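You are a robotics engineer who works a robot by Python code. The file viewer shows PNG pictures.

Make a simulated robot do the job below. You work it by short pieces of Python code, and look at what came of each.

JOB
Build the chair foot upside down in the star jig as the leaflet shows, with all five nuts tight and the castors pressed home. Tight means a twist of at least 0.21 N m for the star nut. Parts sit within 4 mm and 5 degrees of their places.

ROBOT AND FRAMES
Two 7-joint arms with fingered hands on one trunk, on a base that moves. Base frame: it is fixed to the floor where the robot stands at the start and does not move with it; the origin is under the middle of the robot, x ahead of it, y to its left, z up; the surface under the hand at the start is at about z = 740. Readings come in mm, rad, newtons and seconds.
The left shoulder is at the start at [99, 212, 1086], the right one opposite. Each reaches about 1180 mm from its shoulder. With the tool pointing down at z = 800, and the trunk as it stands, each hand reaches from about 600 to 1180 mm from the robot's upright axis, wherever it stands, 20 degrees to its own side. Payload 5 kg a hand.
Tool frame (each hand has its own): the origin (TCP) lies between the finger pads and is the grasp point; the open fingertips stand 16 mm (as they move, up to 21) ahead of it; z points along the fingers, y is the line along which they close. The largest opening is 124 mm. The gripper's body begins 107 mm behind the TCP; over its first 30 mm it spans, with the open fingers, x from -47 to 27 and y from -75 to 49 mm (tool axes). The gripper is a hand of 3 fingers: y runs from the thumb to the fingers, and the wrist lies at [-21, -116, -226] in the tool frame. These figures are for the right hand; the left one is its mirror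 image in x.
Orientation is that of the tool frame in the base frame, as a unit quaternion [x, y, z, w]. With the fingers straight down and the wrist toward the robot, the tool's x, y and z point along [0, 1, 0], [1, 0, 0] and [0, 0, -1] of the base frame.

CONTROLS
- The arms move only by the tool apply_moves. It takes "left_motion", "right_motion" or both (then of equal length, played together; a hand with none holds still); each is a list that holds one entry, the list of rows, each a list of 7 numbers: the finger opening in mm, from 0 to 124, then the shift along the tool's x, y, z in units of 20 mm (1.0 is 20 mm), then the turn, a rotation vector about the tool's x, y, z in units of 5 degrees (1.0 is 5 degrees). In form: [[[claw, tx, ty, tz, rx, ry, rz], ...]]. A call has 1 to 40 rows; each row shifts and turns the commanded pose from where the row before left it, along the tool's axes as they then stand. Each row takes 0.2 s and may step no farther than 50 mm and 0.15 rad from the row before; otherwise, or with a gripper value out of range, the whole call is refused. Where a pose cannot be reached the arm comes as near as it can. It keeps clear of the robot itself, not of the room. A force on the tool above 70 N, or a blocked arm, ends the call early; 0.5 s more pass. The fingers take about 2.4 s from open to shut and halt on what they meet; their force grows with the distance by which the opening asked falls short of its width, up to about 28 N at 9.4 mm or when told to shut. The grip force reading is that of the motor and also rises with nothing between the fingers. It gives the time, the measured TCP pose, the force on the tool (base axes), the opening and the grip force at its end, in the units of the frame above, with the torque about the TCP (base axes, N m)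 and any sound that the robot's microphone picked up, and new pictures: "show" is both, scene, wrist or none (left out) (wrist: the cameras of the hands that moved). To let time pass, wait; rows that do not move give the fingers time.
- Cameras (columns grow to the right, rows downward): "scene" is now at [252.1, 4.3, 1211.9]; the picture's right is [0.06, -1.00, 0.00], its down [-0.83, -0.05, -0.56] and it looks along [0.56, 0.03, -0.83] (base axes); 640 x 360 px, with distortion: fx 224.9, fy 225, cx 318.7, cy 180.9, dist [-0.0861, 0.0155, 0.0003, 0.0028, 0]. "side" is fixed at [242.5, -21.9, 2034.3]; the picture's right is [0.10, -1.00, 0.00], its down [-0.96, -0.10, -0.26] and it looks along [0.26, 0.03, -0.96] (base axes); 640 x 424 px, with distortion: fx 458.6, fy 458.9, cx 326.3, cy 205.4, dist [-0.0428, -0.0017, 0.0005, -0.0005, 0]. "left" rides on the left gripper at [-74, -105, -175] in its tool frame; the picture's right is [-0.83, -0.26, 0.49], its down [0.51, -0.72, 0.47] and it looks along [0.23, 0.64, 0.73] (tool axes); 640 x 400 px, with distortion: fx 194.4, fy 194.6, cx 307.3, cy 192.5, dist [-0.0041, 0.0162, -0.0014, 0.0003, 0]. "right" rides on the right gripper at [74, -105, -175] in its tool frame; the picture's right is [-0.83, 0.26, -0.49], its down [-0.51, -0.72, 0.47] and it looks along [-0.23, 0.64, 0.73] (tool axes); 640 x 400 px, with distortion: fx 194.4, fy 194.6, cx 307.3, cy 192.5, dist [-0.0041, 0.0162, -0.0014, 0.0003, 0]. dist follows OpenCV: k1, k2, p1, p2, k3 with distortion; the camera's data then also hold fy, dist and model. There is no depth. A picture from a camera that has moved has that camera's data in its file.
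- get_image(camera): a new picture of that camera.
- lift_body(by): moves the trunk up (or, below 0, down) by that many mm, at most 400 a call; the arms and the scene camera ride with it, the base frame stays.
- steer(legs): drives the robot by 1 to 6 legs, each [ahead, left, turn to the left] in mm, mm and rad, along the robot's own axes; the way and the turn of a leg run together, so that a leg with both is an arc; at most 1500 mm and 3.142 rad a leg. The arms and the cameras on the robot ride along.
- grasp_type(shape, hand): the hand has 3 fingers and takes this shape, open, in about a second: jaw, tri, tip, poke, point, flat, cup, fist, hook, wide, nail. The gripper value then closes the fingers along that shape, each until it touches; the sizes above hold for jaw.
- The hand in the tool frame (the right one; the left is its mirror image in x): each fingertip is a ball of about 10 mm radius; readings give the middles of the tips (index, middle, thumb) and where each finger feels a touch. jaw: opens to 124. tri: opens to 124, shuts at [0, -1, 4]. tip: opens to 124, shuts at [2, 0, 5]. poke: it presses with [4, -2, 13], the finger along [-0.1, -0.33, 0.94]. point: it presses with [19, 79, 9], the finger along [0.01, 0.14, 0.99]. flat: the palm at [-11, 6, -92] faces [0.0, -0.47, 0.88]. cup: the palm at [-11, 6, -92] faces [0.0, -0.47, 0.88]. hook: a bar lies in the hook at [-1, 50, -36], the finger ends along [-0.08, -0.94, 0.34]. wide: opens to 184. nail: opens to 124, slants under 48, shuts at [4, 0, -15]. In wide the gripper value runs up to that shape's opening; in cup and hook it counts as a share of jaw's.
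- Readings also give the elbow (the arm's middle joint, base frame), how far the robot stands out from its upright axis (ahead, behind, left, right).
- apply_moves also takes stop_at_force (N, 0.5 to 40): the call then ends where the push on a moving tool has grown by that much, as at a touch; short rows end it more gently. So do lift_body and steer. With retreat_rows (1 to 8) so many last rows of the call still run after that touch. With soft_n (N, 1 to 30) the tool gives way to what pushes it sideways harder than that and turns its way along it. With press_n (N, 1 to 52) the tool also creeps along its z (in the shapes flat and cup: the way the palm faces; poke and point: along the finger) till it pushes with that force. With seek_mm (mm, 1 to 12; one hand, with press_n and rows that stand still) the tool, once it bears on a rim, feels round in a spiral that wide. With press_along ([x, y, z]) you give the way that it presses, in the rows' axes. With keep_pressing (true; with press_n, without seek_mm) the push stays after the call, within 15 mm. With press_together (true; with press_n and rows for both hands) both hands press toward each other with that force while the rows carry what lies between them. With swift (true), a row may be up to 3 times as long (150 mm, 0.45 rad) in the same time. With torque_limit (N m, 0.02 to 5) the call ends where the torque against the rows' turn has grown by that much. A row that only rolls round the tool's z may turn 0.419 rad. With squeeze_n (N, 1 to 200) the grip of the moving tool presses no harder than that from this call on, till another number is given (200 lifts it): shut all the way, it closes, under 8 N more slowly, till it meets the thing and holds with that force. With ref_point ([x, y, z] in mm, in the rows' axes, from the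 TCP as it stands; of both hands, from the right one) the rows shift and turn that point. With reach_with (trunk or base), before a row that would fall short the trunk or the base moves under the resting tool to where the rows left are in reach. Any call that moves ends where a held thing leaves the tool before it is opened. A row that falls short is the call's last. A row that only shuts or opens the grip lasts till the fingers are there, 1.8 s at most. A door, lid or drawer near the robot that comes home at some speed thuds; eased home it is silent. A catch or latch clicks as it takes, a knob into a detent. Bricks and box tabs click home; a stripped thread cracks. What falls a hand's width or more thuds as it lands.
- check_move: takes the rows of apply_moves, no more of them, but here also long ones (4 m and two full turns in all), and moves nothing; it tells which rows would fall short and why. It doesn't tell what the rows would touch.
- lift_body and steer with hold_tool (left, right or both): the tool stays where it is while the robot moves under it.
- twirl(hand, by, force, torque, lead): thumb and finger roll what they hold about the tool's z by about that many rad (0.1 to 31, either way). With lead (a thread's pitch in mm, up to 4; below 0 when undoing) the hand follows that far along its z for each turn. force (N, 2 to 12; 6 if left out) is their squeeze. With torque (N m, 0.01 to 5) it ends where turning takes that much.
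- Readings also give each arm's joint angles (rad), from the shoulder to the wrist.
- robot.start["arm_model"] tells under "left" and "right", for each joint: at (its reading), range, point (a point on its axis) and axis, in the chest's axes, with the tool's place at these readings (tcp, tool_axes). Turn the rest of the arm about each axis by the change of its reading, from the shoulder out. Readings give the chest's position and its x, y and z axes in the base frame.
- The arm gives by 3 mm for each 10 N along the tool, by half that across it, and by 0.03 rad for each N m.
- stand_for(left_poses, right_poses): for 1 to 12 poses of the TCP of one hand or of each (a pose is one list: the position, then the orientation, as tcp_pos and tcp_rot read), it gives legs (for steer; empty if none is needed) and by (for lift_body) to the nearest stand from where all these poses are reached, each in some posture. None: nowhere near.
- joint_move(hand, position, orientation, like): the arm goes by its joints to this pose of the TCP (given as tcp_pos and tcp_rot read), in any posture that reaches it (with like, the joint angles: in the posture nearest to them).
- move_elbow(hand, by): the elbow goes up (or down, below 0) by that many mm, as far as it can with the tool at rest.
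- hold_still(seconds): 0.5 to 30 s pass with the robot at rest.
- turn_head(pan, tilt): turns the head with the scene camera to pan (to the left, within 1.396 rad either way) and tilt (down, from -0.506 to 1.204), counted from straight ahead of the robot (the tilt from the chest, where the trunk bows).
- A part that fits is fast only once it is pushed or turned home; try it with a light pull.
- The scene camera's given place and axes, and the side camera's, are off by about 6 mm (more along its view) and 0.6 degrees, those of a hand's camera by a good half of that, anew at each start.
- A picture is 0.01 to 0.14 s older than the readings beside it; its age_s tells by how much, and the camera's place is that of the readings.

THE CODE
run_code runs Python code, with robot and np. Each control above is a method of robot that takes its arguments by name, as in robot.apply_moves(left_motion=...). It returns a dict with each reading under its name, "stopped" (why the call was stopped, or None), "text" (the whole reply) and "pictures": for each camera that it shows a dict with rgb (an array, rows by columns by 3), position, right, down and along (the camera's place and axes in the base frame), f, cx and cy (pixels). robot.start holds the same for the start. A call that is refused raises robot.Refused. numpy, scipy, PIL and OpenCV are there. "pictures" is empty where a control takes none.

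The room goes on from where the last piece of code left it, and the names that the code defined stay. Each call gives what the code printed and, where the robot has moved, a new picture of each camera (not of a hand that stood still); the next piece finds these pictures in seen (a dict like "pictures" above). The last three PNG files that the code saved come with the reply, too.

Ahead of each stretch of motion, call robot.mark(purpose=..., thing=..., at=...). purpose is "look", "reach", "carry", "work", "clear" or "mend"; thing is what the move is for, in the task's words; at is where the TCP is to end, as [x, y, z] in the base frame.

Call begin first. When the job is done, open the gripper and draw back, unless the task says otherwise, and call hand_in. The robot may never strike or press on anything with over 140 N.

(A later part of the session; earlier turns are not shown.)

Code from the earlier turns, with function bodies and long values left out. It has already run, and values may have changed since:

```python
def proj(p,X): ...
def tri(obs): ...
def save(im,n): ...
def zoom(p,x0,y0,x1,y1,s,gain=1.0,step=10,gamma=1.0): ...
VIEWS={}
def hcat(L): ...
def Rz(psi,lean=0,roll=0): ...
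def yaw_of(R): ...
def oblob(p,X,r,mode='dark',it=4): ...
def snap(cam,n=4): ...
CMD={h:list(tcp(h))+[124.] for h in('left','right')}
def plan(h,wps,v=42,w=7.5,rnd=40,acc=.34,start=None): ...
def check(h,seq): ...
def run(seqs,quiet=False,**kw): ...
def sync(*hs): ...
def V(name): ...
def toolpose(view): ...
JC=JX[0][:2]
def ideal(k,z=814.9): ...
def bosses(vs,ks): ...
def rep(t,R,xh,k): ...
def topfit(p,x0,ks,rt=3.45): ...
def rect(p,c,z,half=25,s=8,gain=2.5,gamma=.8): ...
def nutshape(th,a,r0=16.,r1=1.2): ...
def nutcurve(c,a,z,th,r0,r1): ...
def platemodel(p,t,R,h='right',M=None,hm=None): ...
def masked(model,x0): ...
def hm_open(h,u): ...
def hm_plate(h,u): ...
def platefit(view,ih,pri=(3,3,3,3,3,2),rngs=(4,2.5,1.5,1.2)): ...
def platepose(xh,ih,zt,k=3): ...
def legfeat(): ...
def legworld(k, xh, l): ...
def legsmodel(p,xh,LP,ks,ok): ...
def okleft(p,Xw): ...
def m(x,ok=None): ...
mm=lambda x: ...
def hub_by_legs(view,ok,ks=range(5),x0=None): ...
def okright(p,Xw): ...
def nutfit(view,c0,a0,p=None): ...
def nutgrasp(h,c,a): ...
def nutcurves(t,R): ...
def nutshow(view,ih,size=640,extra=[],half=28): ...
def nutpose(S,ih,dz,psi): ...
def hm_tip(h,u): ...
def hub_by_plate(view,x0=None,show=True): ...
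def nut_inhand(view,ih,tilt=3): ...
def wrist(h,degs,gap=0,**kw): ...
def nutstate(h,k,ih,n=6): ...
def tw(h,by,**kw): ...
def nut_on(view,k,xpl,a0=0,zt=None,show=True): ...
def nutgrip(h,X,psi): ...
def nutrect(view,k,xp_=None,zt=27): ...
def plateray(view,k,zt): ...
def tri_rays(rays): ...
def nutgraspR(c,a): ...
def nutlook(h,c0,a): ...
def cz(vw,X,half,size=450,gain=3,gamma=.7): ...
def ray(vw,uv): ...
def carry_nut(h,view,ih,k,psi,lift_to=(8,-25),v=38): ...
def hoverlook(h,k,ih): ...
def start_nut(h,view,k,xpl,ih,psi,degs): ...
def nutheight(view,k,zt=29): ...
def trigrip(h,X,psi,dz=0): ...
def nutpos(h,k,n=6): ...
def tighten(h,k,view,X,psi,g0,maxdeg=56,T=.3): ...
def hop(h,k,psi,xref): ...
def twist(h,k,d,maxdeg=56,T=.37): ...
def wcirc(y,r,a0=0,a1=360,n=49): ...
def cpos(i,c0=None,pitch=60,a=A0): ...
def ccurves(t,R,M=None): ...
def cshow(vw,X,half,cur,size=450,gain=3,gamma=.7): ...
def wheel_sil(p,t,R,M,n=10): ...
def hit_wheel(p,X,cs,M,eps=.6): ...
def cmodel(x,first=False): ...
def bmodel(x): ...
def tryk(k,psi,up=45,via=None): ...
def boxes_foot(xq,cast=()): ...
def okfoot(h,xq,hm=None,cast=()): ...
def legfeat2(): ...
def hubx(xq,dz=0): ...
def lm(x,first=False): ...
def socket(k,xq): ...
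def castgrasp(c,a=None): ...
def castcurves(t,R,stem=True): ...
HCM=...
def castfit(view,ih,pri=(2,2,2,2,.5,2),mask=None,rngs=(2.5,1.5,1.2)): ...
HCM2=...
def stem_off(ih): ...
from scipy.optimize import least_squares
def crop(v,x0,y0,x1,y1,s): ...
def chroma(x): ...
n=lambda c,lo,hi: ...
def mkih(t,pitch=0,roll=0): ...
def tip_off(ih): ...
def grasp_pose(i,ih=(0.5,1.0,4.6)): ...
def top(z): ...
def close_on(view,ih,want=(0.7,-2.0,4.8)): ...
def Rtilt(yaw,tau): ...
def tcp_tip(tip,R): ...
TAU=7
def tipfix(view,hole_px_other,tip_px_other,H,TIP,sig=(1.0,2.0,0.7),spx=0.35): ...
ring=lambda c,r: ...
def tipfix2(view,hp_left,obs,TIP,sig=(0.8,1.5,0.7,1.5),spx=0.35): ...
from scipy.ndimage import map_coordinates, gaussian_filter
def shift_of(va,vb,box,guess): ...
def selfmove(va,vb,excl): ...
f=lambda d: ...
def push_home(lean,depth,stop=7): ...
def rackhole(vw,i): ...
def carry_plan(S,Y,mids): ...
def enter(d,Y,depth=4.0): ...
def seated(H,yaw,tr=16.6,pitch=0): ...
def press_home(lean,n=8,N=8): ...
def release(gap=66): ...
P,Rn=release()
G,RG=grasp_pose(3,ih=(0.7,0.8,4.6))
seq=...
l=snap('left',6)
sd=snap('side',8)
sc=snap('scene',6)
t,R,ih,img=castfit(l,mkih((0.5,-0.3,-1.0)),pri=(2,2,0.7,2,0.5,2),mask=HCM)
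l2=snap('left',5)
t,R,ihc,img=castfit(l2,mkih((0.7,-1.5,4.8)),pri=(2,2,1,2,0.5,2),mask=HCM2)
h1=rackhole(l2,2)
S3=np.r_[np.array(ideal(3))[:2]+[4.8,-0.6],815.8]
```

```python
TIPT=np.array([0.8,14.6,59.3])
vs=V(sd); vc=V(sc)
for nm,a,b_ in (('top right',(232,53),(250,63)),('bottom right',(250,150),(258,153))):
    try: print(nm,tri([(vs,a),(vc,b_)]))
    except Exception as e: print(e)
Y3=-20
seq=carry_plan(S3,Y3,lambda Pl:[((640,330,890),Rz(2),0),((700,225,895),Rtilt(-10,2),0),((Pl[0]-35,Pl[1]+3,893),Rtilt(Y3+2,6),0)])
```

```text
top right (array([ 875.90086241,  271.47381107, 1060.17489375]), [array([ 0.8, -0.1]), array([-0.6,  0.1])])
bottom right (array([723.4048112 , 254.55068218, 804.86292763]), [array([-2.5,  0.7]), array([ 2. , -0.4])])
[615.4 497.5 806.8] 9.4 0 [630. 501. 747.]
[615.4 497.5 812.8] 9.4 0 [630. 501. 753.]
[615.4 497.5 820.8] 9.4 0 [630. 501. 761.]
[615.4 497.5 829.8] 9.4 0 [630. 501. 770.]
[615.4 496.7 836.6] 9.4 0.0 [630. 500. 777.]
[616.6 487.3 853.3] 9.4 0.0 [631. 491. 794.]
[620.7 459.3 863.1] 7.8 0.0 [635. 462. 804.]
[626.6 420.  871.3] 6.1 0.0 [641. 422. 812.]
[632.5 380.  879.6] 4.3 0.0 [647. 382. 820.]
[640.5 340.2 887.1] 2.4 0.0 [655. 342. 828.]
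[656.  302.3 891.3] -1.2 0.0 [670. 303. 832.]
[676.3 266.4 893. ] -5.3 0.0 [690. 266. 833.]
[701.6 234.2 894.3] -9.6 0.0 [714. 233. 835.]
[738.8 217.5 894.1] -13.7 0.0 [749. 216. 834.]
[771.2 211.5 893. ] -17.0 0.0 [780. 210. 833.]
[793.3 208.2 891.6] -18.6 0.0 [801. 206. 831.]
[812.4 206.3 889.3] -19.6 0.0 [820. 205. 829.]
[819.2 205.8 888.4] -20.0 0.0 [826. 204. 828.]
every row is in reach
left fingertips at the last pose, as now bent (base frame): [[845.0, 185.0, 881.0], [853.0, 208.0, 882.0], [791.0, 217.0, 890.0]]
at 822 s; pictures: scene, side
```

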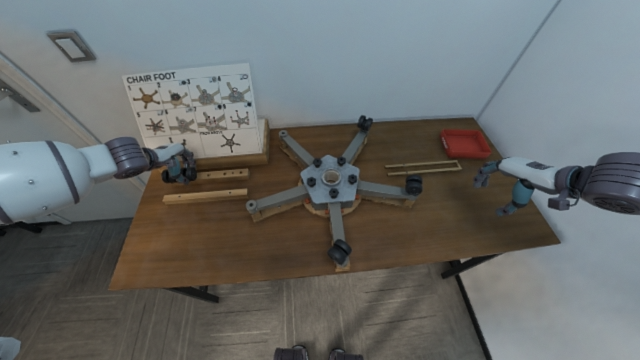

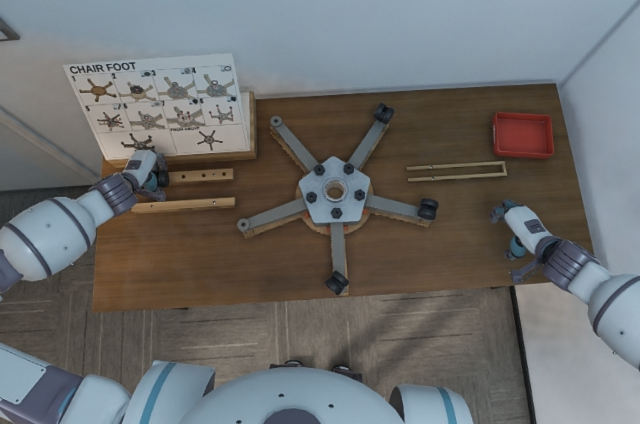

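```python
def carry_plan(S,Y,mids,off=(20,-2,-12)):
    Rl=Rtilt(Y,TAU); Pl=tcp_tip(S+Rz(Y).apply(off),Rl)
    P,Rn=CMD['left'][0].copy(),CMD['left'][1]
    lift=[(P+np.array([0,0,z]),Rn,0) for z in (3,9,17,26)]
    seq=lift+plan('left',[(P+np.array([0,-3,52]),Rn,0,25)]+mids(Pl)+[(Pl,Rl,0,22)],start=lift[-1],rnd=60)
    for p,R,g in seq: print(np.round(p,1), round(yaw_of(R),1), round(g,1), np.round(p+R.apply(TIPT),0))
    print(check('left',seq)); return seq
Y3=-15
seq=carry_plan(S3,Y3,lambda Pl:[((632,340,890),Rz(3),0),((668,182,897),Rtilt(-10,2),0),((Pl[0]-40,Pl[1]-8,896),Rtilt(Y3+1,6),0)],off=(17,6,-16))
E0=np.array([723.4,254.5,804.9]); E1=np.array([875.9,271.5,1060.2])
edge=np.array([E0+u*(E1-E0) for u in np.linspace(0,1,60)])
def clr(p,R):
    q=R.inv().apply(edge-p)
    def box(lo,hi): return np.linalg.norm(np.maximum(0,np.maximum(np.array(lo)-q,q-np.array(hi))),axis=1).min()
    return min(box((-31,-60,-107),(37,68,15)),box((-27,-75,-160),(47,49,-107)))
print([round(clr(p,R)) for p,R,g in seq])
```

```text
[615.4 497.5 806.8] 9.4 0 [630. 501. 747.]
[615.4 497.5 812.8] 9.4 0 [630. 501. 753.]
[615.4 497.5 820.8] 9.4 0 [630. 501. 761.]
[615.4 497.5 829.8] 9.4 0 [630. 501. 770.]
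[615.4 496.7 836.3] 9.4 0.0 [630. 500. 777.]
[616.2 487.7 852. ] 9.4 0.0 [630. 491. 793.]
[618.8 463.1 861.8] 8.3 0.0 [633. 466. 803.]
[622.7 426.6 870.8] 6.6 0.0 [637. 429. 812.]
[627.  387.6 879.4] 5.0 0.0 [641. 390. 820.]
[632.4 348.4 886.2] 3.4 0.0 [647. 350. 827.]
[639.4 309.2 890.8] 0.5 0.0 [654. 310. 831.]
[648.  270.  893.1] -2.8 0.0 [662. 270. 834.]
[657.3 231.  894.8] -6.0 0.0 [670. 230. 835.]
[679.1 198.  896.2] -10.0 0.0 [692. 197. 836.]
[716.9 186.8 896.6] -11.7 0.0 [728. 185. 836.]
[754.  189.9 896.2] -13.0 0.0 [763. 189. 836.]
[779.  192.7 895.5] -14.1 0.0 [787. 191. 835.]
[799.8 195.7 894.6] -14.4 0.0 [808. 194. 834.]
[818.  199.2 893. ] -14.8 0.0 [825. 198. 832.]
[824.4 200.5 892.4] -15.0 0.0 [832. 199. 832.]
every row is in reach
left fingertips at the last pose, as now bent (base frame): [[852.0, 182.0, 885.0], [858.0, 205.0, 886.0], [796.0, 209.0, 894.0]]
[226, 226, 226, 227, 226, 218, 193, 156, 118, 83, 54, 44, 33, 39, 44, 34, 25, 18, 9, 8]
at 822 s; pictures: scene, side
```

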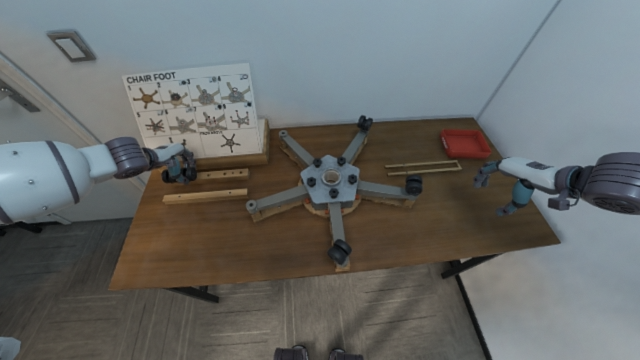

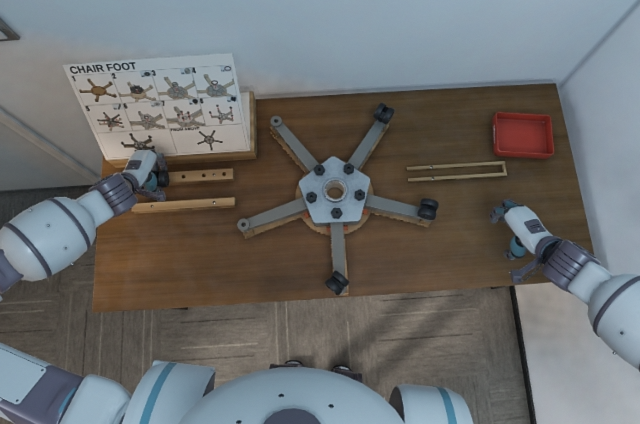

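```python
robot.mark(purpose='carry',thing='castor',at=[810,187,855])
r=run({'left':seq})
l3=snap('left',6); sc=snap('scene',8); rr=snap('right',8)
t,R,ih,img=castfit(l3,ihc,pri=(2,2,1,2,0.5,2),mask=HCM2); print(t)
b=oblob(V(l3),S3,5.5); print(b, np.ravel(proj(V(l3),b[0])))
p,Rr=toolpose(l3); d=p+Rr.apply(TIPT)-b[0]; print(p,d,Rz(Y3).inv().apply(d))
w=np.ravel(proj(V(sc),S3)).astype(int)
save(hcat([img,zoom(V(l3),300,195,380,285,7,gain=1.8,step=10),zoom(V(sc),w[0]-18,w[1]-22,w[0]+14,w[1]+10,19,gain=2.0,step=5)]),'a.png')
```

```text
t 826.0 stopped None
left [823.9 202.1 893.4] yaw -15.23 tilt [-6.79  1.72] F [0.3, 0.2, -0.7] T [-0.03, -0.01, -0.01] gap 40.0 gf 28.2
   q [1.789, 0.792, -1.634, 1.564, 1.131, -0.939, 0.651] elb [413.8, 527.2, 1217.9] tips [[-11.9, 29.7, 3.8], [13.6, 31.2, 4.9], [1.2, -28.8, 3.0]]
   err [-0.46  1.58  0.96] [-0.11  0.05 -0.22]
    ['left_touch: [[-12.4, 24.2, 3.9], [13.3, 23.3, 3.9], [1.2, -21.8, 3.4]]', "left joints allow a turn about the tool's z of: [2.443, -2.967]"]
efit n 30 med 0.16 out 0 x [-0.56  0.31 -0.07 -0.49  0.    0.27] sd [0.45 0.29 0.94 0.37 0.5  0.47]
castor in tool [ 0.83 -0.9   4.97] turn [-0.   0.1 -1. ]
[824.41049113 202.87155819 888.05609954]
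(array([818.72398115, 183.77990236, 815.8       ]), np.float64(4.7789888400881395), np.float32(30.997406)) [342.6361918  239.00840925]
[825.64486084 201.68007664 892.876585  ] [14.10824828 16.77182643 16.43535674] [ 19.85182365   9.28665328 -16.43535674]
at 826 s; pictures: scene, left, side, a.png
```

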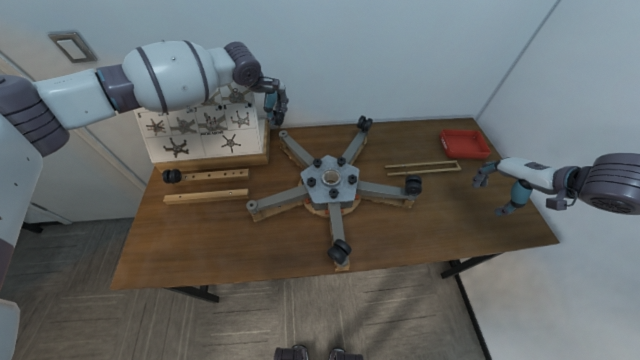

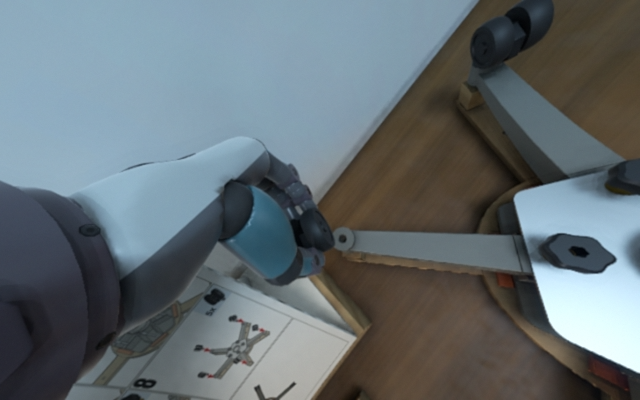

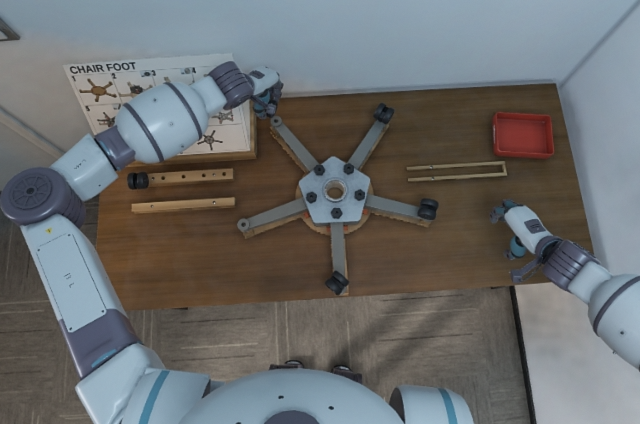

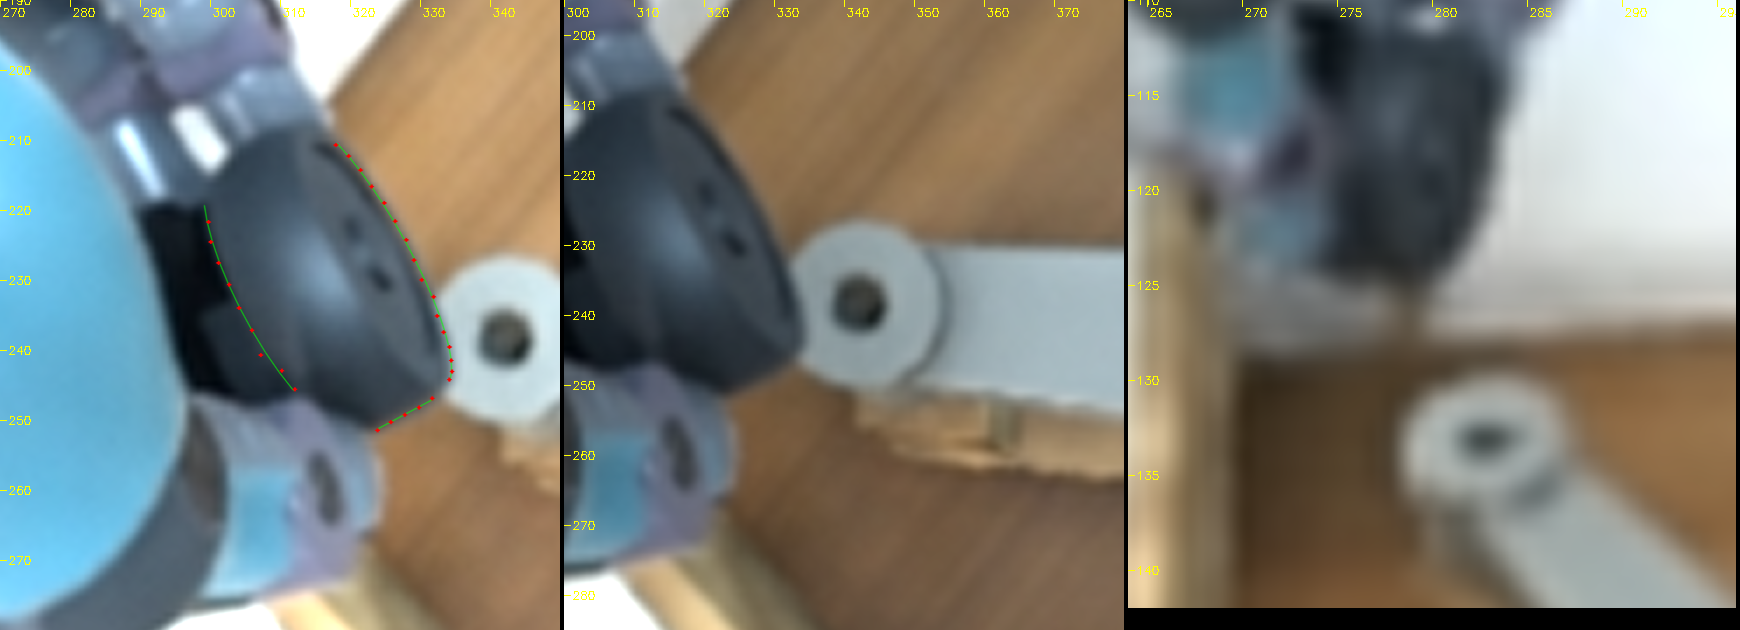

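```python
def holefit(vw,c,r=5.6,z=815.8):
    v=V(vw); g=v['f32'].mean(2); c=np.array(c[:2],float)
    for it in range(3):
        A=np.radians(np.arange(0,360,10)); rs=np.arange(r-2.5,r+2.51,0.1); pts=[]
        for a in A:
            W=np.c_[c[0]+rs*np.cos(a),c[1]+rs*np.sin(a),np.full(len(rs),z)]; uv=proj(v,W)
            pr=map_coordinates(g,[uv[:,1],uv[:,0]],order=3); dg=np.gradient(pr); i=np.argmax(dg)
            pts.append(W[i,:2])
        pts=np.array(pts)
        o=least_squares(lambda x:np.hypot(*(pts-x[:2]).T)-x[2],[c[0],c[1],r],loss='soft_l1',f_scale=0.2); c=o.x[:2]
    print('hole',np.round(o.x,2),'rms',np.round(np.std(o.fun),2),'px',np.round(np.ravel(proj(v,np.r_[c,z])),2))
    return np.r_[c,z]
H3=holefit(l3,b[0])
T3,d3=tipfix2(l3,np.ravel(proj(V(l3),H3)),[(sc,(282.8,133.1),(278.8,128.0))],TIPT,spx=0.6)
print(Rz(Y3).inv().apply(d3))
```

```text
hole [819.93 183.81   5.55] rms 0.13 px [342.08 238.37]
corr [-0.16 -0.21  0.14  0.4 ] res [-0.27 -0.45] d0 [12.9 16.7 16.4] d [12.8 16.7 15.9]
[ 19.44497513   8.03069551 -15.92055678]
at 826 s; pictures: none, as the robot has not moved
```

```python
robot.mark(purpose='work',thing='castor',at=[809,187,855])
r=enter(np.array([12.8,16.7,16.1]),Y3)
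l4=snap('left',6); sc2=snap('scene',6)
t4,R4,ih4,img=castfit(l4,ih,pri=(2,2,1.5,2,0.5,2),mask=HCM2); print(t4,'axle-hole',Rz(Y3).inv().apply(t4-H3))
save(hcat([img,zoom(V(l4),300,195,380,285,7,gain=1.8,step=10),zoom(V(sc2),w[0]-18,w[1]-22,w[0]+14,w[1]+10,19,gain=2.0,step=5)]),'a.png')
```

```text
t 829.0 stopped None
left [811.6 185.4 872.6] yaw -15.07 tilt [-6.7   1.78] F [-0.1, 0.3, -0.6] T [0.01, 0.02, -0.03] gap 36.8 gf 28.8
   q [1.758, 0.782, -1.635, 1.593, 1.072, -0.935, 0.712] elb [417.2, 524.3, 1209.1] tips [[-12.8, 28.7, 5.2], [13.3, 29.3, 4.3], [-1.4, -26.6, 2.7]]
   err [0.72 1.4  0.26] [-0.03 -0.04 -0.06]
    ['left_touch: [[-11.9, 23.1, 4.4], [13.9, 23.7, 4.3], [-1.1, -22.0, 3.1]]', "left joints allow a turn about the tool's z of: [2.967, -2.793]"]
efit n 31 med 0.10 out 1 x [-0.54 -0.73 -0.21 -0.31 -0.    1.8 ] sd [0.62 0.39 1.3  0.39 0.5  0.46]
castor in tool [ 0.09 -1.43  5.18] turn [-0.  -0.2 -2.8]
[808.4135397  187.32893692 867.95523837] axle-hole [  0.42371575 -12.03225202 -52.15523837]
at 829 s; pictures: scene, left, side, a.png
```

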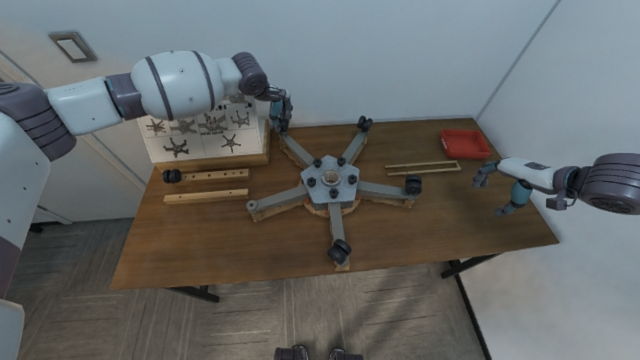

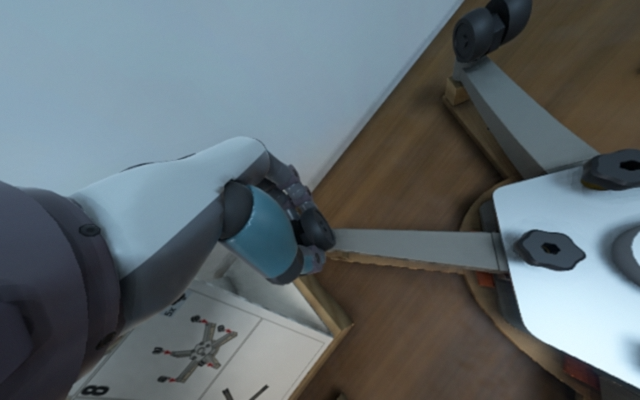

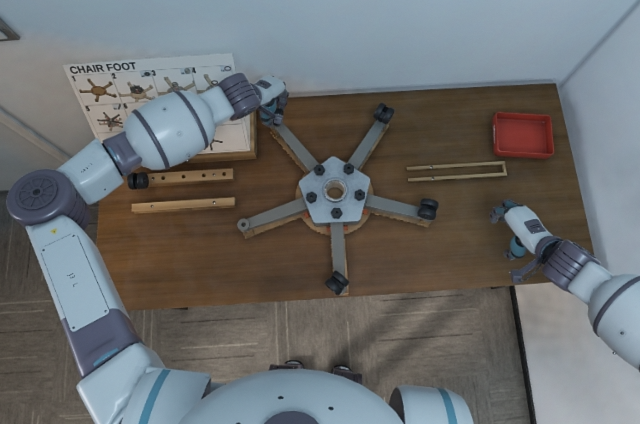

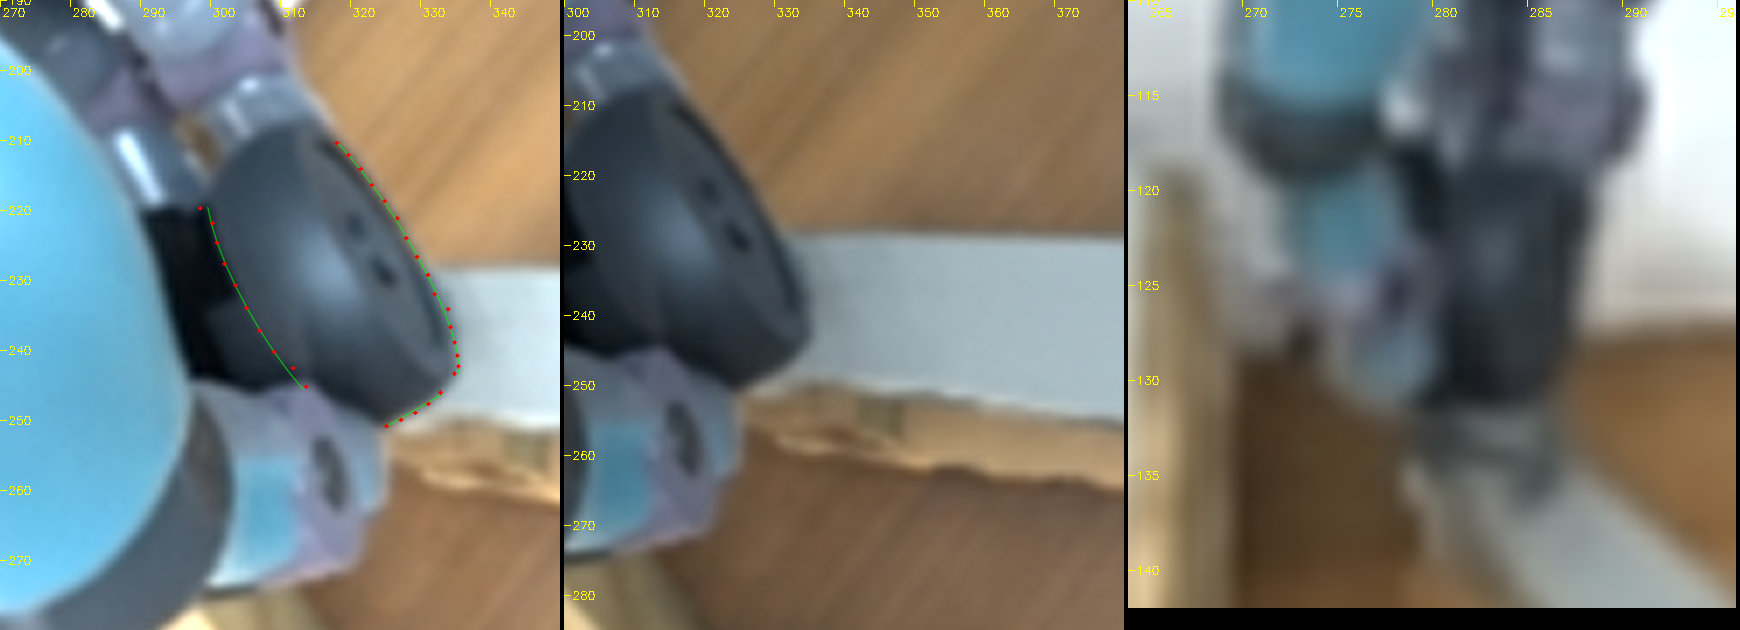

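```python
r=press_home(3.4,n=9)
l5=snap('left',5); sd=snap('side',6)
t5,R5,ih5,img=castfit(l5,ih4,pri=(2,2,1.5,2,0.5,2),mask=HCM2); print(t5,'axle-hole',Rz(Y3).inv().apply(t5-H3))
bosses(sd,[4]); print('plate shift px',shift_of('side150',sd,(300,160,370,222),(0,0)))
save(img,'a.png')
```

```text
t 830.9 stopped None
left [807.6 187.3 855.6] yaw -14.79 tilt [-3.54  1.03] F [-0.9, 2.2, 7.2] T [0.05, 0.1, 0.05] gap 35.7 gf 27.7
   q [1.716, 0.803, -1.63, 1.623, 0.974, -0.883, 0.775] elb [403.6, 529.5, 1197.1] tips [[-11.9, 28.5, 4.8], [12.9, 28.0, 4.0], [0.4, -26.4, 3.2]]
   err [  0.06   2.41 -16.19] [0.11 0.06 0.2 ]
    ['left_touch: [[-12.2, 24.0, 4.1], [13.1, 23.5, 3.4], [-0.3, -22.2, 3.3]]', "left joints allow a turn about the tool's z of: [3.142, -2.618]", 'heard: snap']
efit n 31 med 0.12 out 1 x [ 0.05  0.92 -0.31 -0.16  0.   -1.04] sd [0.63 0.39 1.3  0.4  0.5  0.48]
castor in tool [ 1.01 -1.42  5.49] turn [-0.  -0.4 -1.8]
[806.12428604 187.59877383 849.51052379] axle-hole [  0.09185575 -14.31334019 -33.71052379]
boss 4 off [1.7 0.7] 11.2
plate shift px [-0.44220452 -0.40854164]
at 831 s; pictures: scene, left, side, a.png
```

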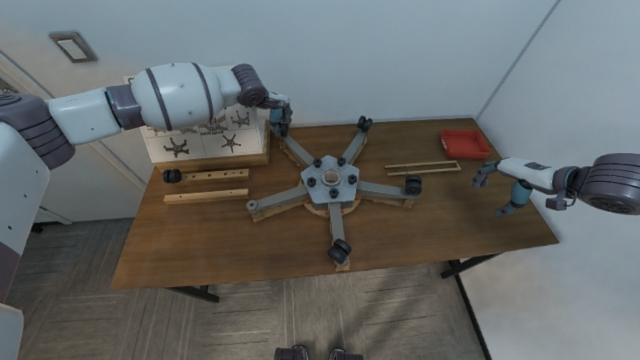

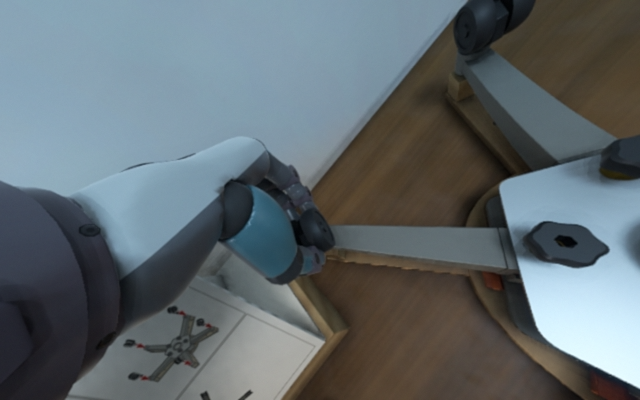

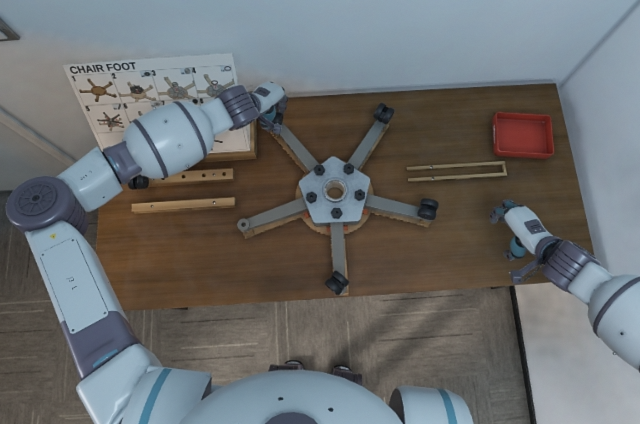

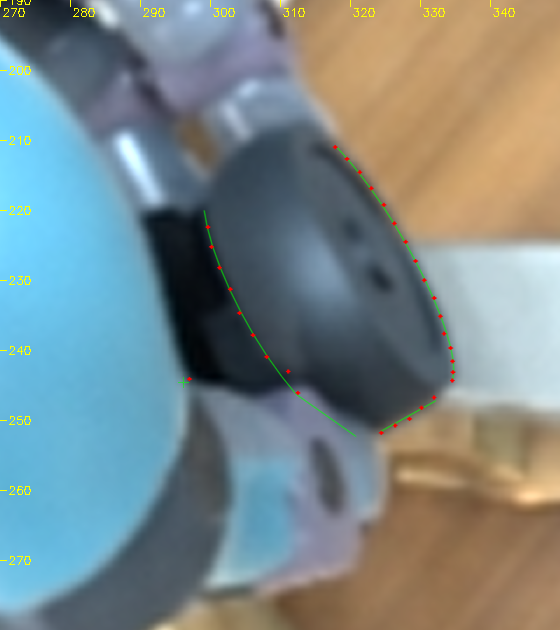

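```python
robot.mark(purpose='mend',thing='chair foot',at=[804,189,856])
sync('left'); CMD['left'][2]=0
P,Rn=CMD['left'][0].copy(),CMD['left'][1]
dv=np.array([-3.7,1.9,0])
seq=[(P+dv*u+np.array([0,0,z]),Rn,0) for u,z in ((0.2,1.6),(0.55,2.6),(0.88,2.6),(1,2.6))]
r=run({'left':seq},stop_at_force=16)
sd=snap('side',8)
def footmove(sd,ref='side150'):
    v=V(sd); A=gaussian_filter(V(ref)['f32'].mean(2),0.6); B=gaussian_filter(v['f32'].mean(2),0.6)
    pts=[]
    for x in np.arange(-85,86,2.5):
        for y in np.arange(-85,86,2.5):
            if np.hypot(x,y)<86: pts.append((x,y,806))
    return None
bosses(sd,[4]); s=shift_of('side150',sd,(310,168,360,218),(0,0)); print('plate shift px',s)
```

```text
t 832.1 stopped None
left [805.6 187.  855.6] yaw -14.63 tilt [-3.47  0.94] F [6.0, -0.2, 1.1] T [0.04, -0.01, 0.15] gap 35.7 gf 27.5
   q [1.714, 0.81, -1.627, 1.635, 0.965, -0.887, 0.785] elb [404.5, 533.5, 1193.8] tips [[-11.6, 29.5, 5.0], [13.0, 29.2, 4.2], [0.4, -26.4, 3.2]]
   err [ 1.7 -2.2 -2.6] [-0.09 -0.07  0.16]
    ['left_touch: [[-11.5, 24.4, 3.7], [12.6, 23.7, 3.7], [-0.1, -21.7, 3.2]]', "left joints allow a turn about the tool's z of: [3.142, -2.618]"]
boss 4 off [0.4 0.9] 10.4
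plate shift px [-0.58753616 -0.25542296]
at 832 s; pictures: scene, side
```

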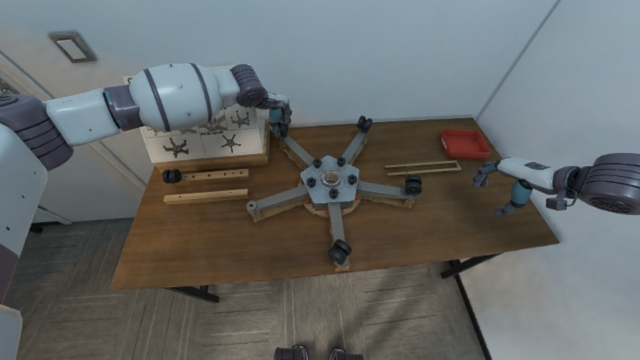

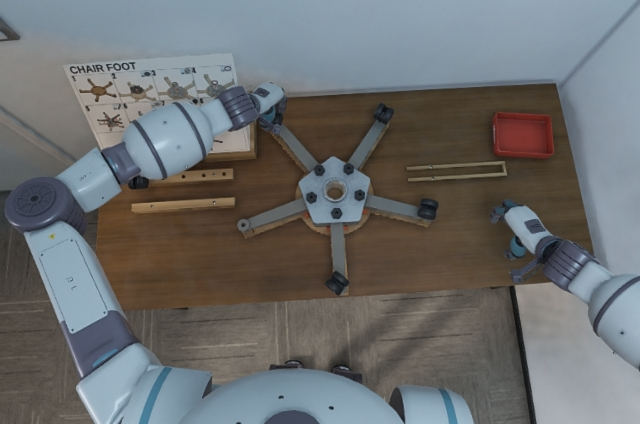

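```python
def legprof(vw,k,r0=125,r1=215,z=808):
    v=V(vw); a=np.radians(-170.6+72*k); e=np.array([np.cos(a),np.sin(a)]); tt=np.array([-e[1],e[0]])
    ts=np.arange(-30,30.01,0.2); rs=np.arange(r0,r1,2.)
    W=np.array([[JC[0]+r*e[0]+t_*tt[0],JC[1]+r*e[1]+t_*tt[1],z] for r in rs for t_ in ts]); uv=proj(v,W)
    f=v['f32']; g=(f[...,2]-0.75*f[...,0])
    pr=map_coordinates(g,[uv[:,1],uv[:,0]],order=3).reshape(len(rs),len(ts)).mean(0)
    dg=np.gradient(gaussian_filter(pr,2))
    def pk(sg,m):
        w=np.clip(sg*dg,0,None)*m; w=np.where(w>0.5*w.max(),w-0.5*w.max(),0); return (w*ts).sum()/w.sum()
    return 0.5*(pk(1,ts<-5)+pk(-1,ts>5))
def footpose(vw,ks=range(5),ref='side150'):
    A=[];B=[]
    for k in ks:
        a=np.radians(-170.6+72*k); A.append([-np.sin(a),np.cos(a),170*np.pi/180]); B.append(legprof(vw,k)-legprof(ref,k))
    x,res,_,_=np.linalg.lstsq(np.array(A),np.array(B),rcond=None)
    print(vw,'legs',np.round(B,2),'-> T',np.round(x[:2],2),'rot',round(x[2],3),'res',np.round(np.array(A)@x-B,2))
    off0=np.array([(-1.0,0.7),(-0.5,-2.6),(1.9,-2.5),(1.9,-0.8),(-1.6,-1.4)])
    for k in range(5):
        a=np.radians(-170.6+72*k); e=np.array([np.cos(a),np.sin(a)]); o=off0[k]+x[:2]+np.radians(x[2])*270*np.array([-e[1],e[0]])
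        print('  boss',k,np.round(o,1),round(float(np.hypot(*o)),1),'| less radial bias',round(float(np.hypot(*(o-1.3*e))),1))
    return x
print([k for k in VIEWS if k.startswith('side')][-6:])
for nm in [k for k in VIEWS if k.startswith('side')][-3:]: footpose(nm)
```

```text
['side188', 'side209', 'side215', 'side220', 'side229', 'side230']
side220 legs [-2.27 -0.11  0.59 -1.06 -2.85] -> T [1.23 1.34] rot -0.384 res [ 0.01 -0.02  0.02 -0.01 -0.  ]
  boss 0 [-0.1  3.8] 3.8 | less radial bias 4.2
  boss 1 [-1.1 -1. ] 1.5 | less radial bias 0.9
  boss 2 [ 2.3 -2.8] 3.6 | less radial bias 2.5
  boss 3 [ 4.4 -0.7] 4.5 | less radial bias 3.9
  boss 4 [1.2 0.8] 1.5 | less radial bias 1.9
side229 legs [-2.25 -0.21  0.66 -0.97 -2.79] -> T [1.16 1.38] rot -0.374 res [-0.03  0.03 -0.02 -0.    0.02]
  boss 0 [-0.1  3.8] 3.8 | less radial bias 4.2
  boss 1 [-1.1 -1. ] 1.5 | less radial bias 1.0
  boss 2 [ 2.3 -2.7] 3.5 | less radial bias 2.4
  boss 3 [ 4.3 -0.7] 4.4 | less radial bias 3.8
  boss 4 [1.1 0.8] 1.4 | less radial bias 1.8
side230 legs [-2.07 -0.48  0.94  0.2  -1.87] -> T [0.45 1.58] rot -0.221 res [-0.07  0.03  0.02 -0.07  0.08]
  boss 0 [-0.7  3.3] 3.4 | less radial bias 3.6
  boss 1 [-1.1 -0.9] 1.4 | less radial bias 1.0
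  boss 2 [ 1.9 -1.8] 2.6 | less radial bias 1.5
  boss 3 [3.1 0.1] 3.1 | less radial bias 2.3
  boss 4 [-0.2  0.7] 0.7 | less radial bias 0.6
at 832 s; pictures: none, as the robot has not moved
```

```python
P,Rn=release()
sd=snap('side',8); footpose(sd)
G,RG=grasp_pose(4,ih=(0.7,0.8,4.6)); print(G)
seq=plan('left',[((P[0],P[1],903),Rz(-14),66,25),((P[0]-50,P[1]-2,908),Rz(-13),66),((662,185,900),Rz(-8),64),((625,345,886),Rz(3),62),((G[0]+5,G[1]-50,870),Rz(8),60),((G[0],G[1],853),RG,60,25),(G,RG,60,14)],rnd=36)
for p,R,g in seq: print(np.round(p,1), round(yaw_of(R),1), round(g,1), round(clr(p,R)))
print(check('left',seq))
```

```text
t 834.5 stopped None
left [805.9 187.  855.6] yaw -14.31 tilt [-3.64  0.95] F [-0.1, 0.5, 0.2] T [-0.05, -0.03, 0.01] gap 66.5 gf 0.1
   q [1.714, 0.808, -1.627, 1.634, 0.963, -0.888, 0.789] elb [404.2, 534.9, 1191.8] tips [[-11.7, 42.8, 5.1], [10.8, 43.3, 5.1], [0.0, -43.2, 3.8]]
   err [0.3 0.  0. ] [0.03 0.16 0.32]
    ["left joints allow a turn about the tool's z of: [3.142, -2.618]"]
side231 legs [-2.07 -0.54  0.96  0.21 -1.66] -> T [0.36 1.56] rot -0.209 res [-0.03  0.03 -0.03  0.01  0.01]
  boss 0 [-0.8  3.2] 3.3 | less radial bias 3.5
  boss 1 [-1.1 -0.9] 1.4 | less radial bias 1.0
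  boss 2 [ 1.8 -1.8] 2.6 | less radial bias 1.4
  boss 3 [3.  0.1] 3.0 | less radial bias 2.2
  boss 4 [-0.4  0.6] 0.7 | less radial bias 0.6
[604.22146994 556.3475901  803.48003217]
[805.9 187.  862.1] -14.3 66.0 20
[805.9 187.  881.4] -14.1 66.0 21
[794.6 186.5 901.6] -13.8 66.0 28
[761.8 185.4 906.6] -13.1 66.0 38
[721.9 185.  905.1] -11.2 65.3 46
[682.2 187.  901.6] -9.0 64.4 49
[655.5 214.2 897.5] -6.0 63.6 39
[646.3 253.  894. ] -3.3 63.1 45
[637.3 291.9 890.7] -0.7 62.7 52
[628.7 330.8 887.2] 2.0 62.2 72
[622.6 370.1 883.5] 3.8 61.7 105
[618.7 409.8 879.6] 5.0 61.2 142
[614.8 449.4 875.6] 6.2 60.7 180
[611.2 486.5 871.6] 7.4 60.2 217
[608.6 512.3 866.9] 8.2 60.0 243
[606.4 535.  860.1] 8.8 60.0 266
[604.8 550.3 848.7] 9.4 60.0 281
[604.3 555.5 836.6] 9.4 60.0 286
[604.2 556.3 823.3] 9.4 60.0 286
[604.2 556.3 810. ] 9.4 60.0 286
[604.2 556.3 803.5] 9.4 60.0 286
every row is in reach
left fingertips at the last pose, as now bent (base frame): [[650.0, 554.0, 795.0], [646.0, 578.0, 795.0], [562.0, 552.0, 796.0]]
at 835 s; pictures: scene, left, side
```

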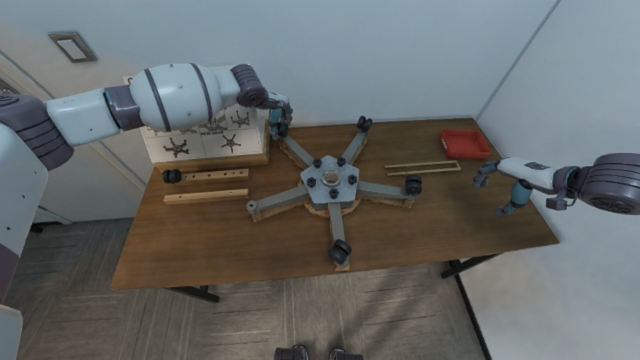

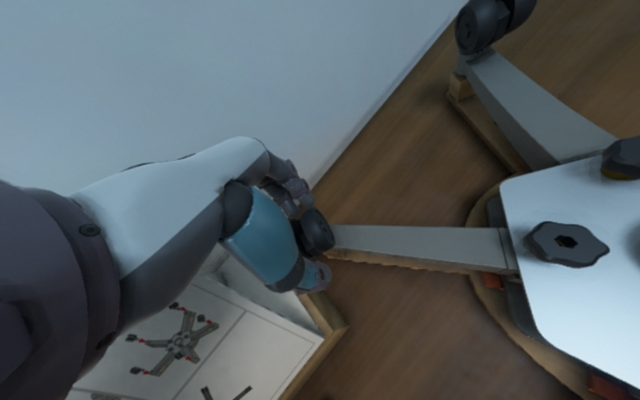

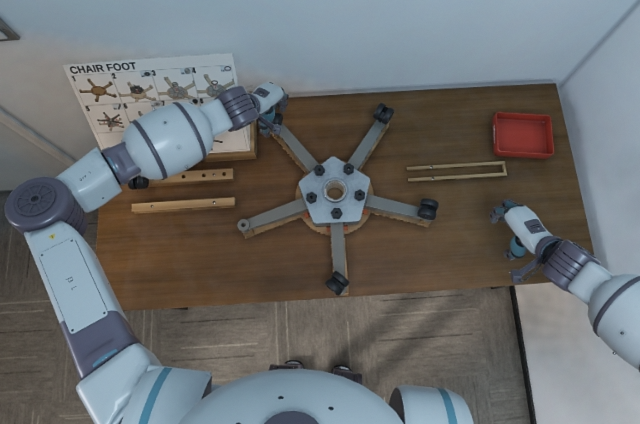

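```python
robot.mark(purpose='reach',thing='castor',at=[float(x) for x in np.round(G)])
seq=plan('left',[((P[0],P[1],903),Rz(-14),66,25),((P[0]-50,P[1]-2,908),Rz(-13),66),((662,185,900),Rz(-8),64),((625,345,886),Rz(3),62),((G[0]+5,G[1]-50,870),Rz(8),60),((G[0],G[1]-2,848),RG,60,25)],rnd=36)
r=run({'left':seq})
sync('left'); CMD['left'][2]=60
P=CMD['left'][0].copy()
seq=[(np.r_[P[:2]+(G[:2]-P[:2])*u,P[2]+(G[2]-P[2])*w_],RG,60) for u,w_ in ((0.5,0.14),(1,0.42),(1,0.72),(1,0.92),(1,1))]
r=run({'left':seq})
l=snap('left',6); sd=snap('side',8)
h3=rackhole(l,3); print(h3,rackhole(l,2))
t,R,ih,img=castfit(l,mkih((h3[0]+60,h3[1]-15.8,h3[2]-34.4)),pri=(2,2,0.8,2,0.5,2),mask=HCM); print(t,cpos(4))
save(hcat([img,zoom(V(sd),250,90,300,140,12,gain=1.8,step=10)]),'a.png')
```

```text
t 838.5 stopped None
left [604.4 558.2 843.8] yaw 8.92 tilt [ 0.35 -0.3 ] F [-0.6, 0.7, 0.4] T [0.01, -0.01, -0.01] gap 60.7 gf 0.1
   q [1.576, 1.539, -1.635, 1.909, 0.834, -0.642, 0.934] elb [106.6, 687.5, 1258.1] tips [[-11.6, 39.9, 5.1], [11.8, 39.4, 4.9], [0.6, -42.0, 3.7]]
   err [ 0.18  3.85 -4.2 ] [-0.3  -0.35 -0.48]
    ["left joints allow a turn about the tool's z of: [0.175, -2.443]"]
t 839.8 stopped None
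left [606.  554.6 802.9] yaw 9.25 tilt [-0.42  0.21] F [0.0, 0.4, 0.4] T [0.0, -0.03, 0.05] gap 60.3 gf 0.1
   q [1.599, 1.491, -1.742, 1.868, 0.73, -0.609, 1.04] elb [127.1, 689.7, 1249.4] tips [[-12.2, 38.5, 5.2], [11.8, 39.4, 4.9], [0.6, -42.0, 3.7]]
   err [ 1.78 -1.75 -0.58] [ 0.21  0.42 -0.16]
    ["left joints allow a turn about the tool's z of: [0.175, -2.443]"]
[-58.85525551  14.52363025  37.64014392] [-118.4765435    14.68526141   37.45673703]
efit n 40 med 0.11 out 0 x [ 2.05  2.45 -5.58 -1.71 -0.   -0.51] sd [0.56 0.35 1.03 0.37 0.5  0.43]
castor in tool [3.6  0.78 8.82] turn [-0.  -1.7  0.5]
[605.69966481 557.68759944 793.56285948] [604.89632031 557.16891645 798.88003217]
at 840 s; pictures: scene, left, side, a.png
```

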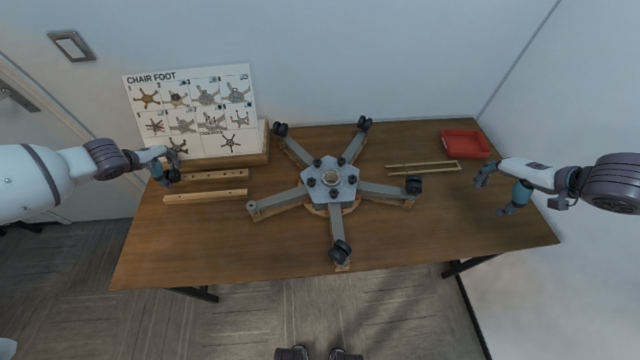

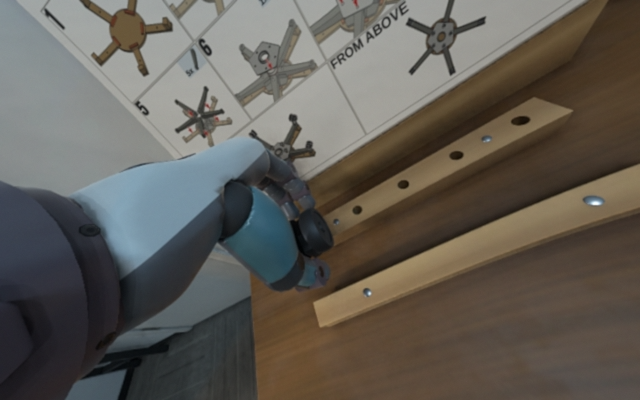

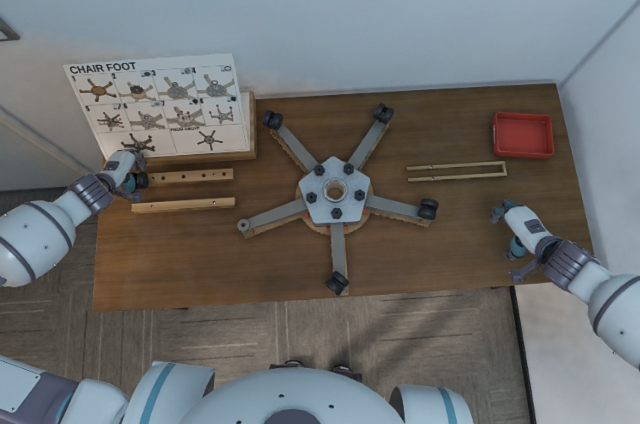

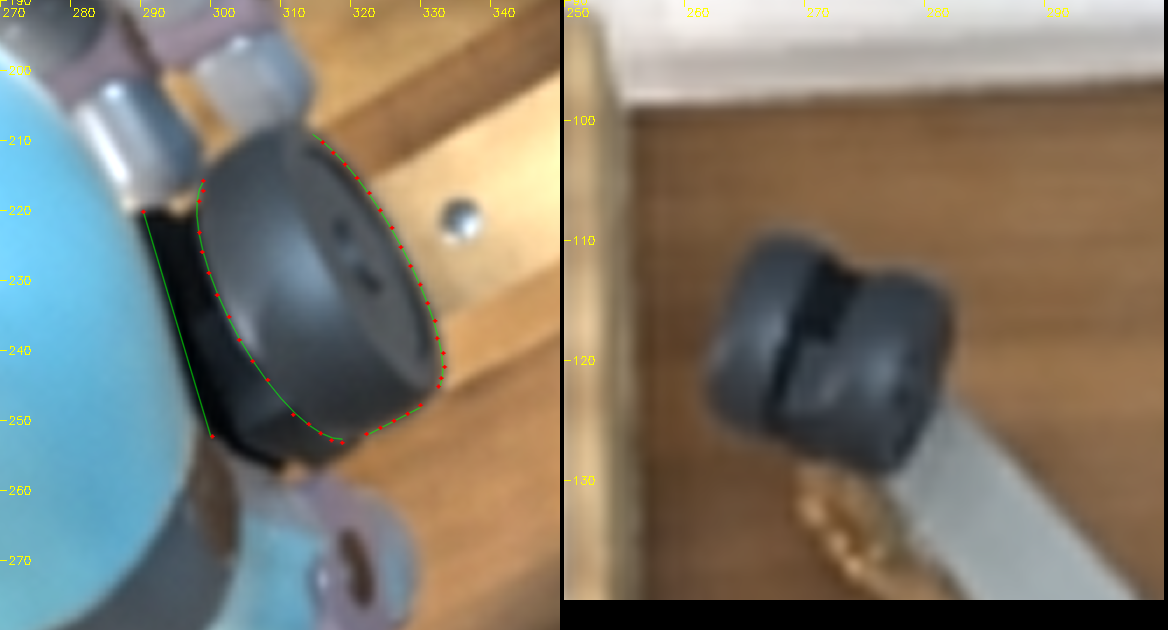

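```python
r=close_on(l,mkih((1.3,-2.0,3.3)),want=(0.7,-1.3,4.8))
l2=snap('left',5)
t,R,ihc,img=castfit(l2,mkih((0.7,-1.3,4.8)),pri=(2,2,1,2,0.5,2),mask=HCM2); print(t)
h1=rackhole(l2,3); print(h1,rackhole(l2,2),stem_off(ihc))
save(hcat([img,zoom(V(l2),280,190,360,290,7,gain=2.4,step=10)]),'a.png')
S4=np.r_[np.array(ideal(4))[:2]+[-0.4,0.6],815.8]; Y4=-25
seq=carry_plan(S4,Y4,lambda Pl:[((585,450,888),Rz(0),0),((Pl[0]+18,Pl[1]+45,893),Rtilt(Y4+4,6),0)])
```

```text
vsync [-0.4 -0.6 -0.5] [-0.09 -0.09  0.04]
t 842.1 stopped None
left [604.3 556.  804.9] yaw 9.41 tilt [ 0.26 -0.22] F [1.2, 0.0, -0.4] T [0.0, -0.1, 0.01] gap 38.5 gf 28.4
   q [1.593, 1.497, -1.74, 1.871, 0.721, -0.592, 1.051] elb [120.2, 687.6, 1252.3] tips [[-12.6, 30.2, 4.9], [11.3, 30.1, 6.2], [0.1, -29.6, 3.2]]
   err [-0.48  1.53  1.02] [-0.22 -0.26  0.  ]
    ['left_touch: [[-12.2, 23.6, 4.4], [11.9, 22.8, 3.8], [-0.2, -22.5, 1.1]]', "left joints allow a turn about the tool's z of: [0.175, -2.443]"]
efit n 29 med 0.12 out 0 x [-0.45 -0.44 -0.38  1.41 -0.    0.65] sd [0.47 0.33 1.02 0.36 0.5  0.49]
castor in tool [ 0.26 -1.75  5.18] turn [-0.   1.4 -0.6]
[603.07293461 556.27839519 799.53117009]
[-58.9095755   15.21638078  40.78184003] [-119.50301634   15.08647425   41.23116034] [ 1.29780127 14.83960493 39.57173181]
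[604.8 554.5 806.9] 9.4 0 [619. 558. 748.]
[604.8 554.5 812.9] 9.4 0 [619. 558. 754.]
[604.8 554.5 820.9] 9.4 0 [619. 558. 762.]
[604.8 554.5 829.9] 9.4 0 [619. 558. 771.]
[604.8 553.8 836.1] 9.4 0.0 [619. 557. 777.]
[603.6 546.3 852. ] 9.4 0.0 [618. 549. 793.]
[599.4 523.8 863.8] 7.1 0.0 [614. 526. 804.]
[592.6 489.7 875.2] 3.7 0.0 [607. 491. 816.]
[582.7 452.8 883.8] 0.3 0.0 [597. 454. 824.]
[569.9 416.1 888.6] -4.7 0.0 [583. 416. 829.]
[554.8 380.  890.3] -9.8 0.0 [567. 379. 830.]
[539.3 344.1 891.5] -14.8 0.0 [549. 342. 831.]
[527.  315.3 892. ] -19.5 0.0 [536. 313. 832.]
[518.8 295.7 891.8] -21.7 0.0 [527. 293. 831.]
[511.  276.8 890.7] -23.0 0.0 [518. 274. 830.]
[504.4 260.2 889. ] -24.5 0.0 [511. 258. 828.]
[502.1 254.5 888.4] -25.0 0.0 [509. 252. 828.]
every row is in reach
left fingertips at the last pose, as now bent (base frame): [[523.0, 233.0, 881.0], [533.0, 254.0, 881.0], [475.0, 268.0, 890.0]]
at 842 s; pictures: scene, left, side, a.png
```

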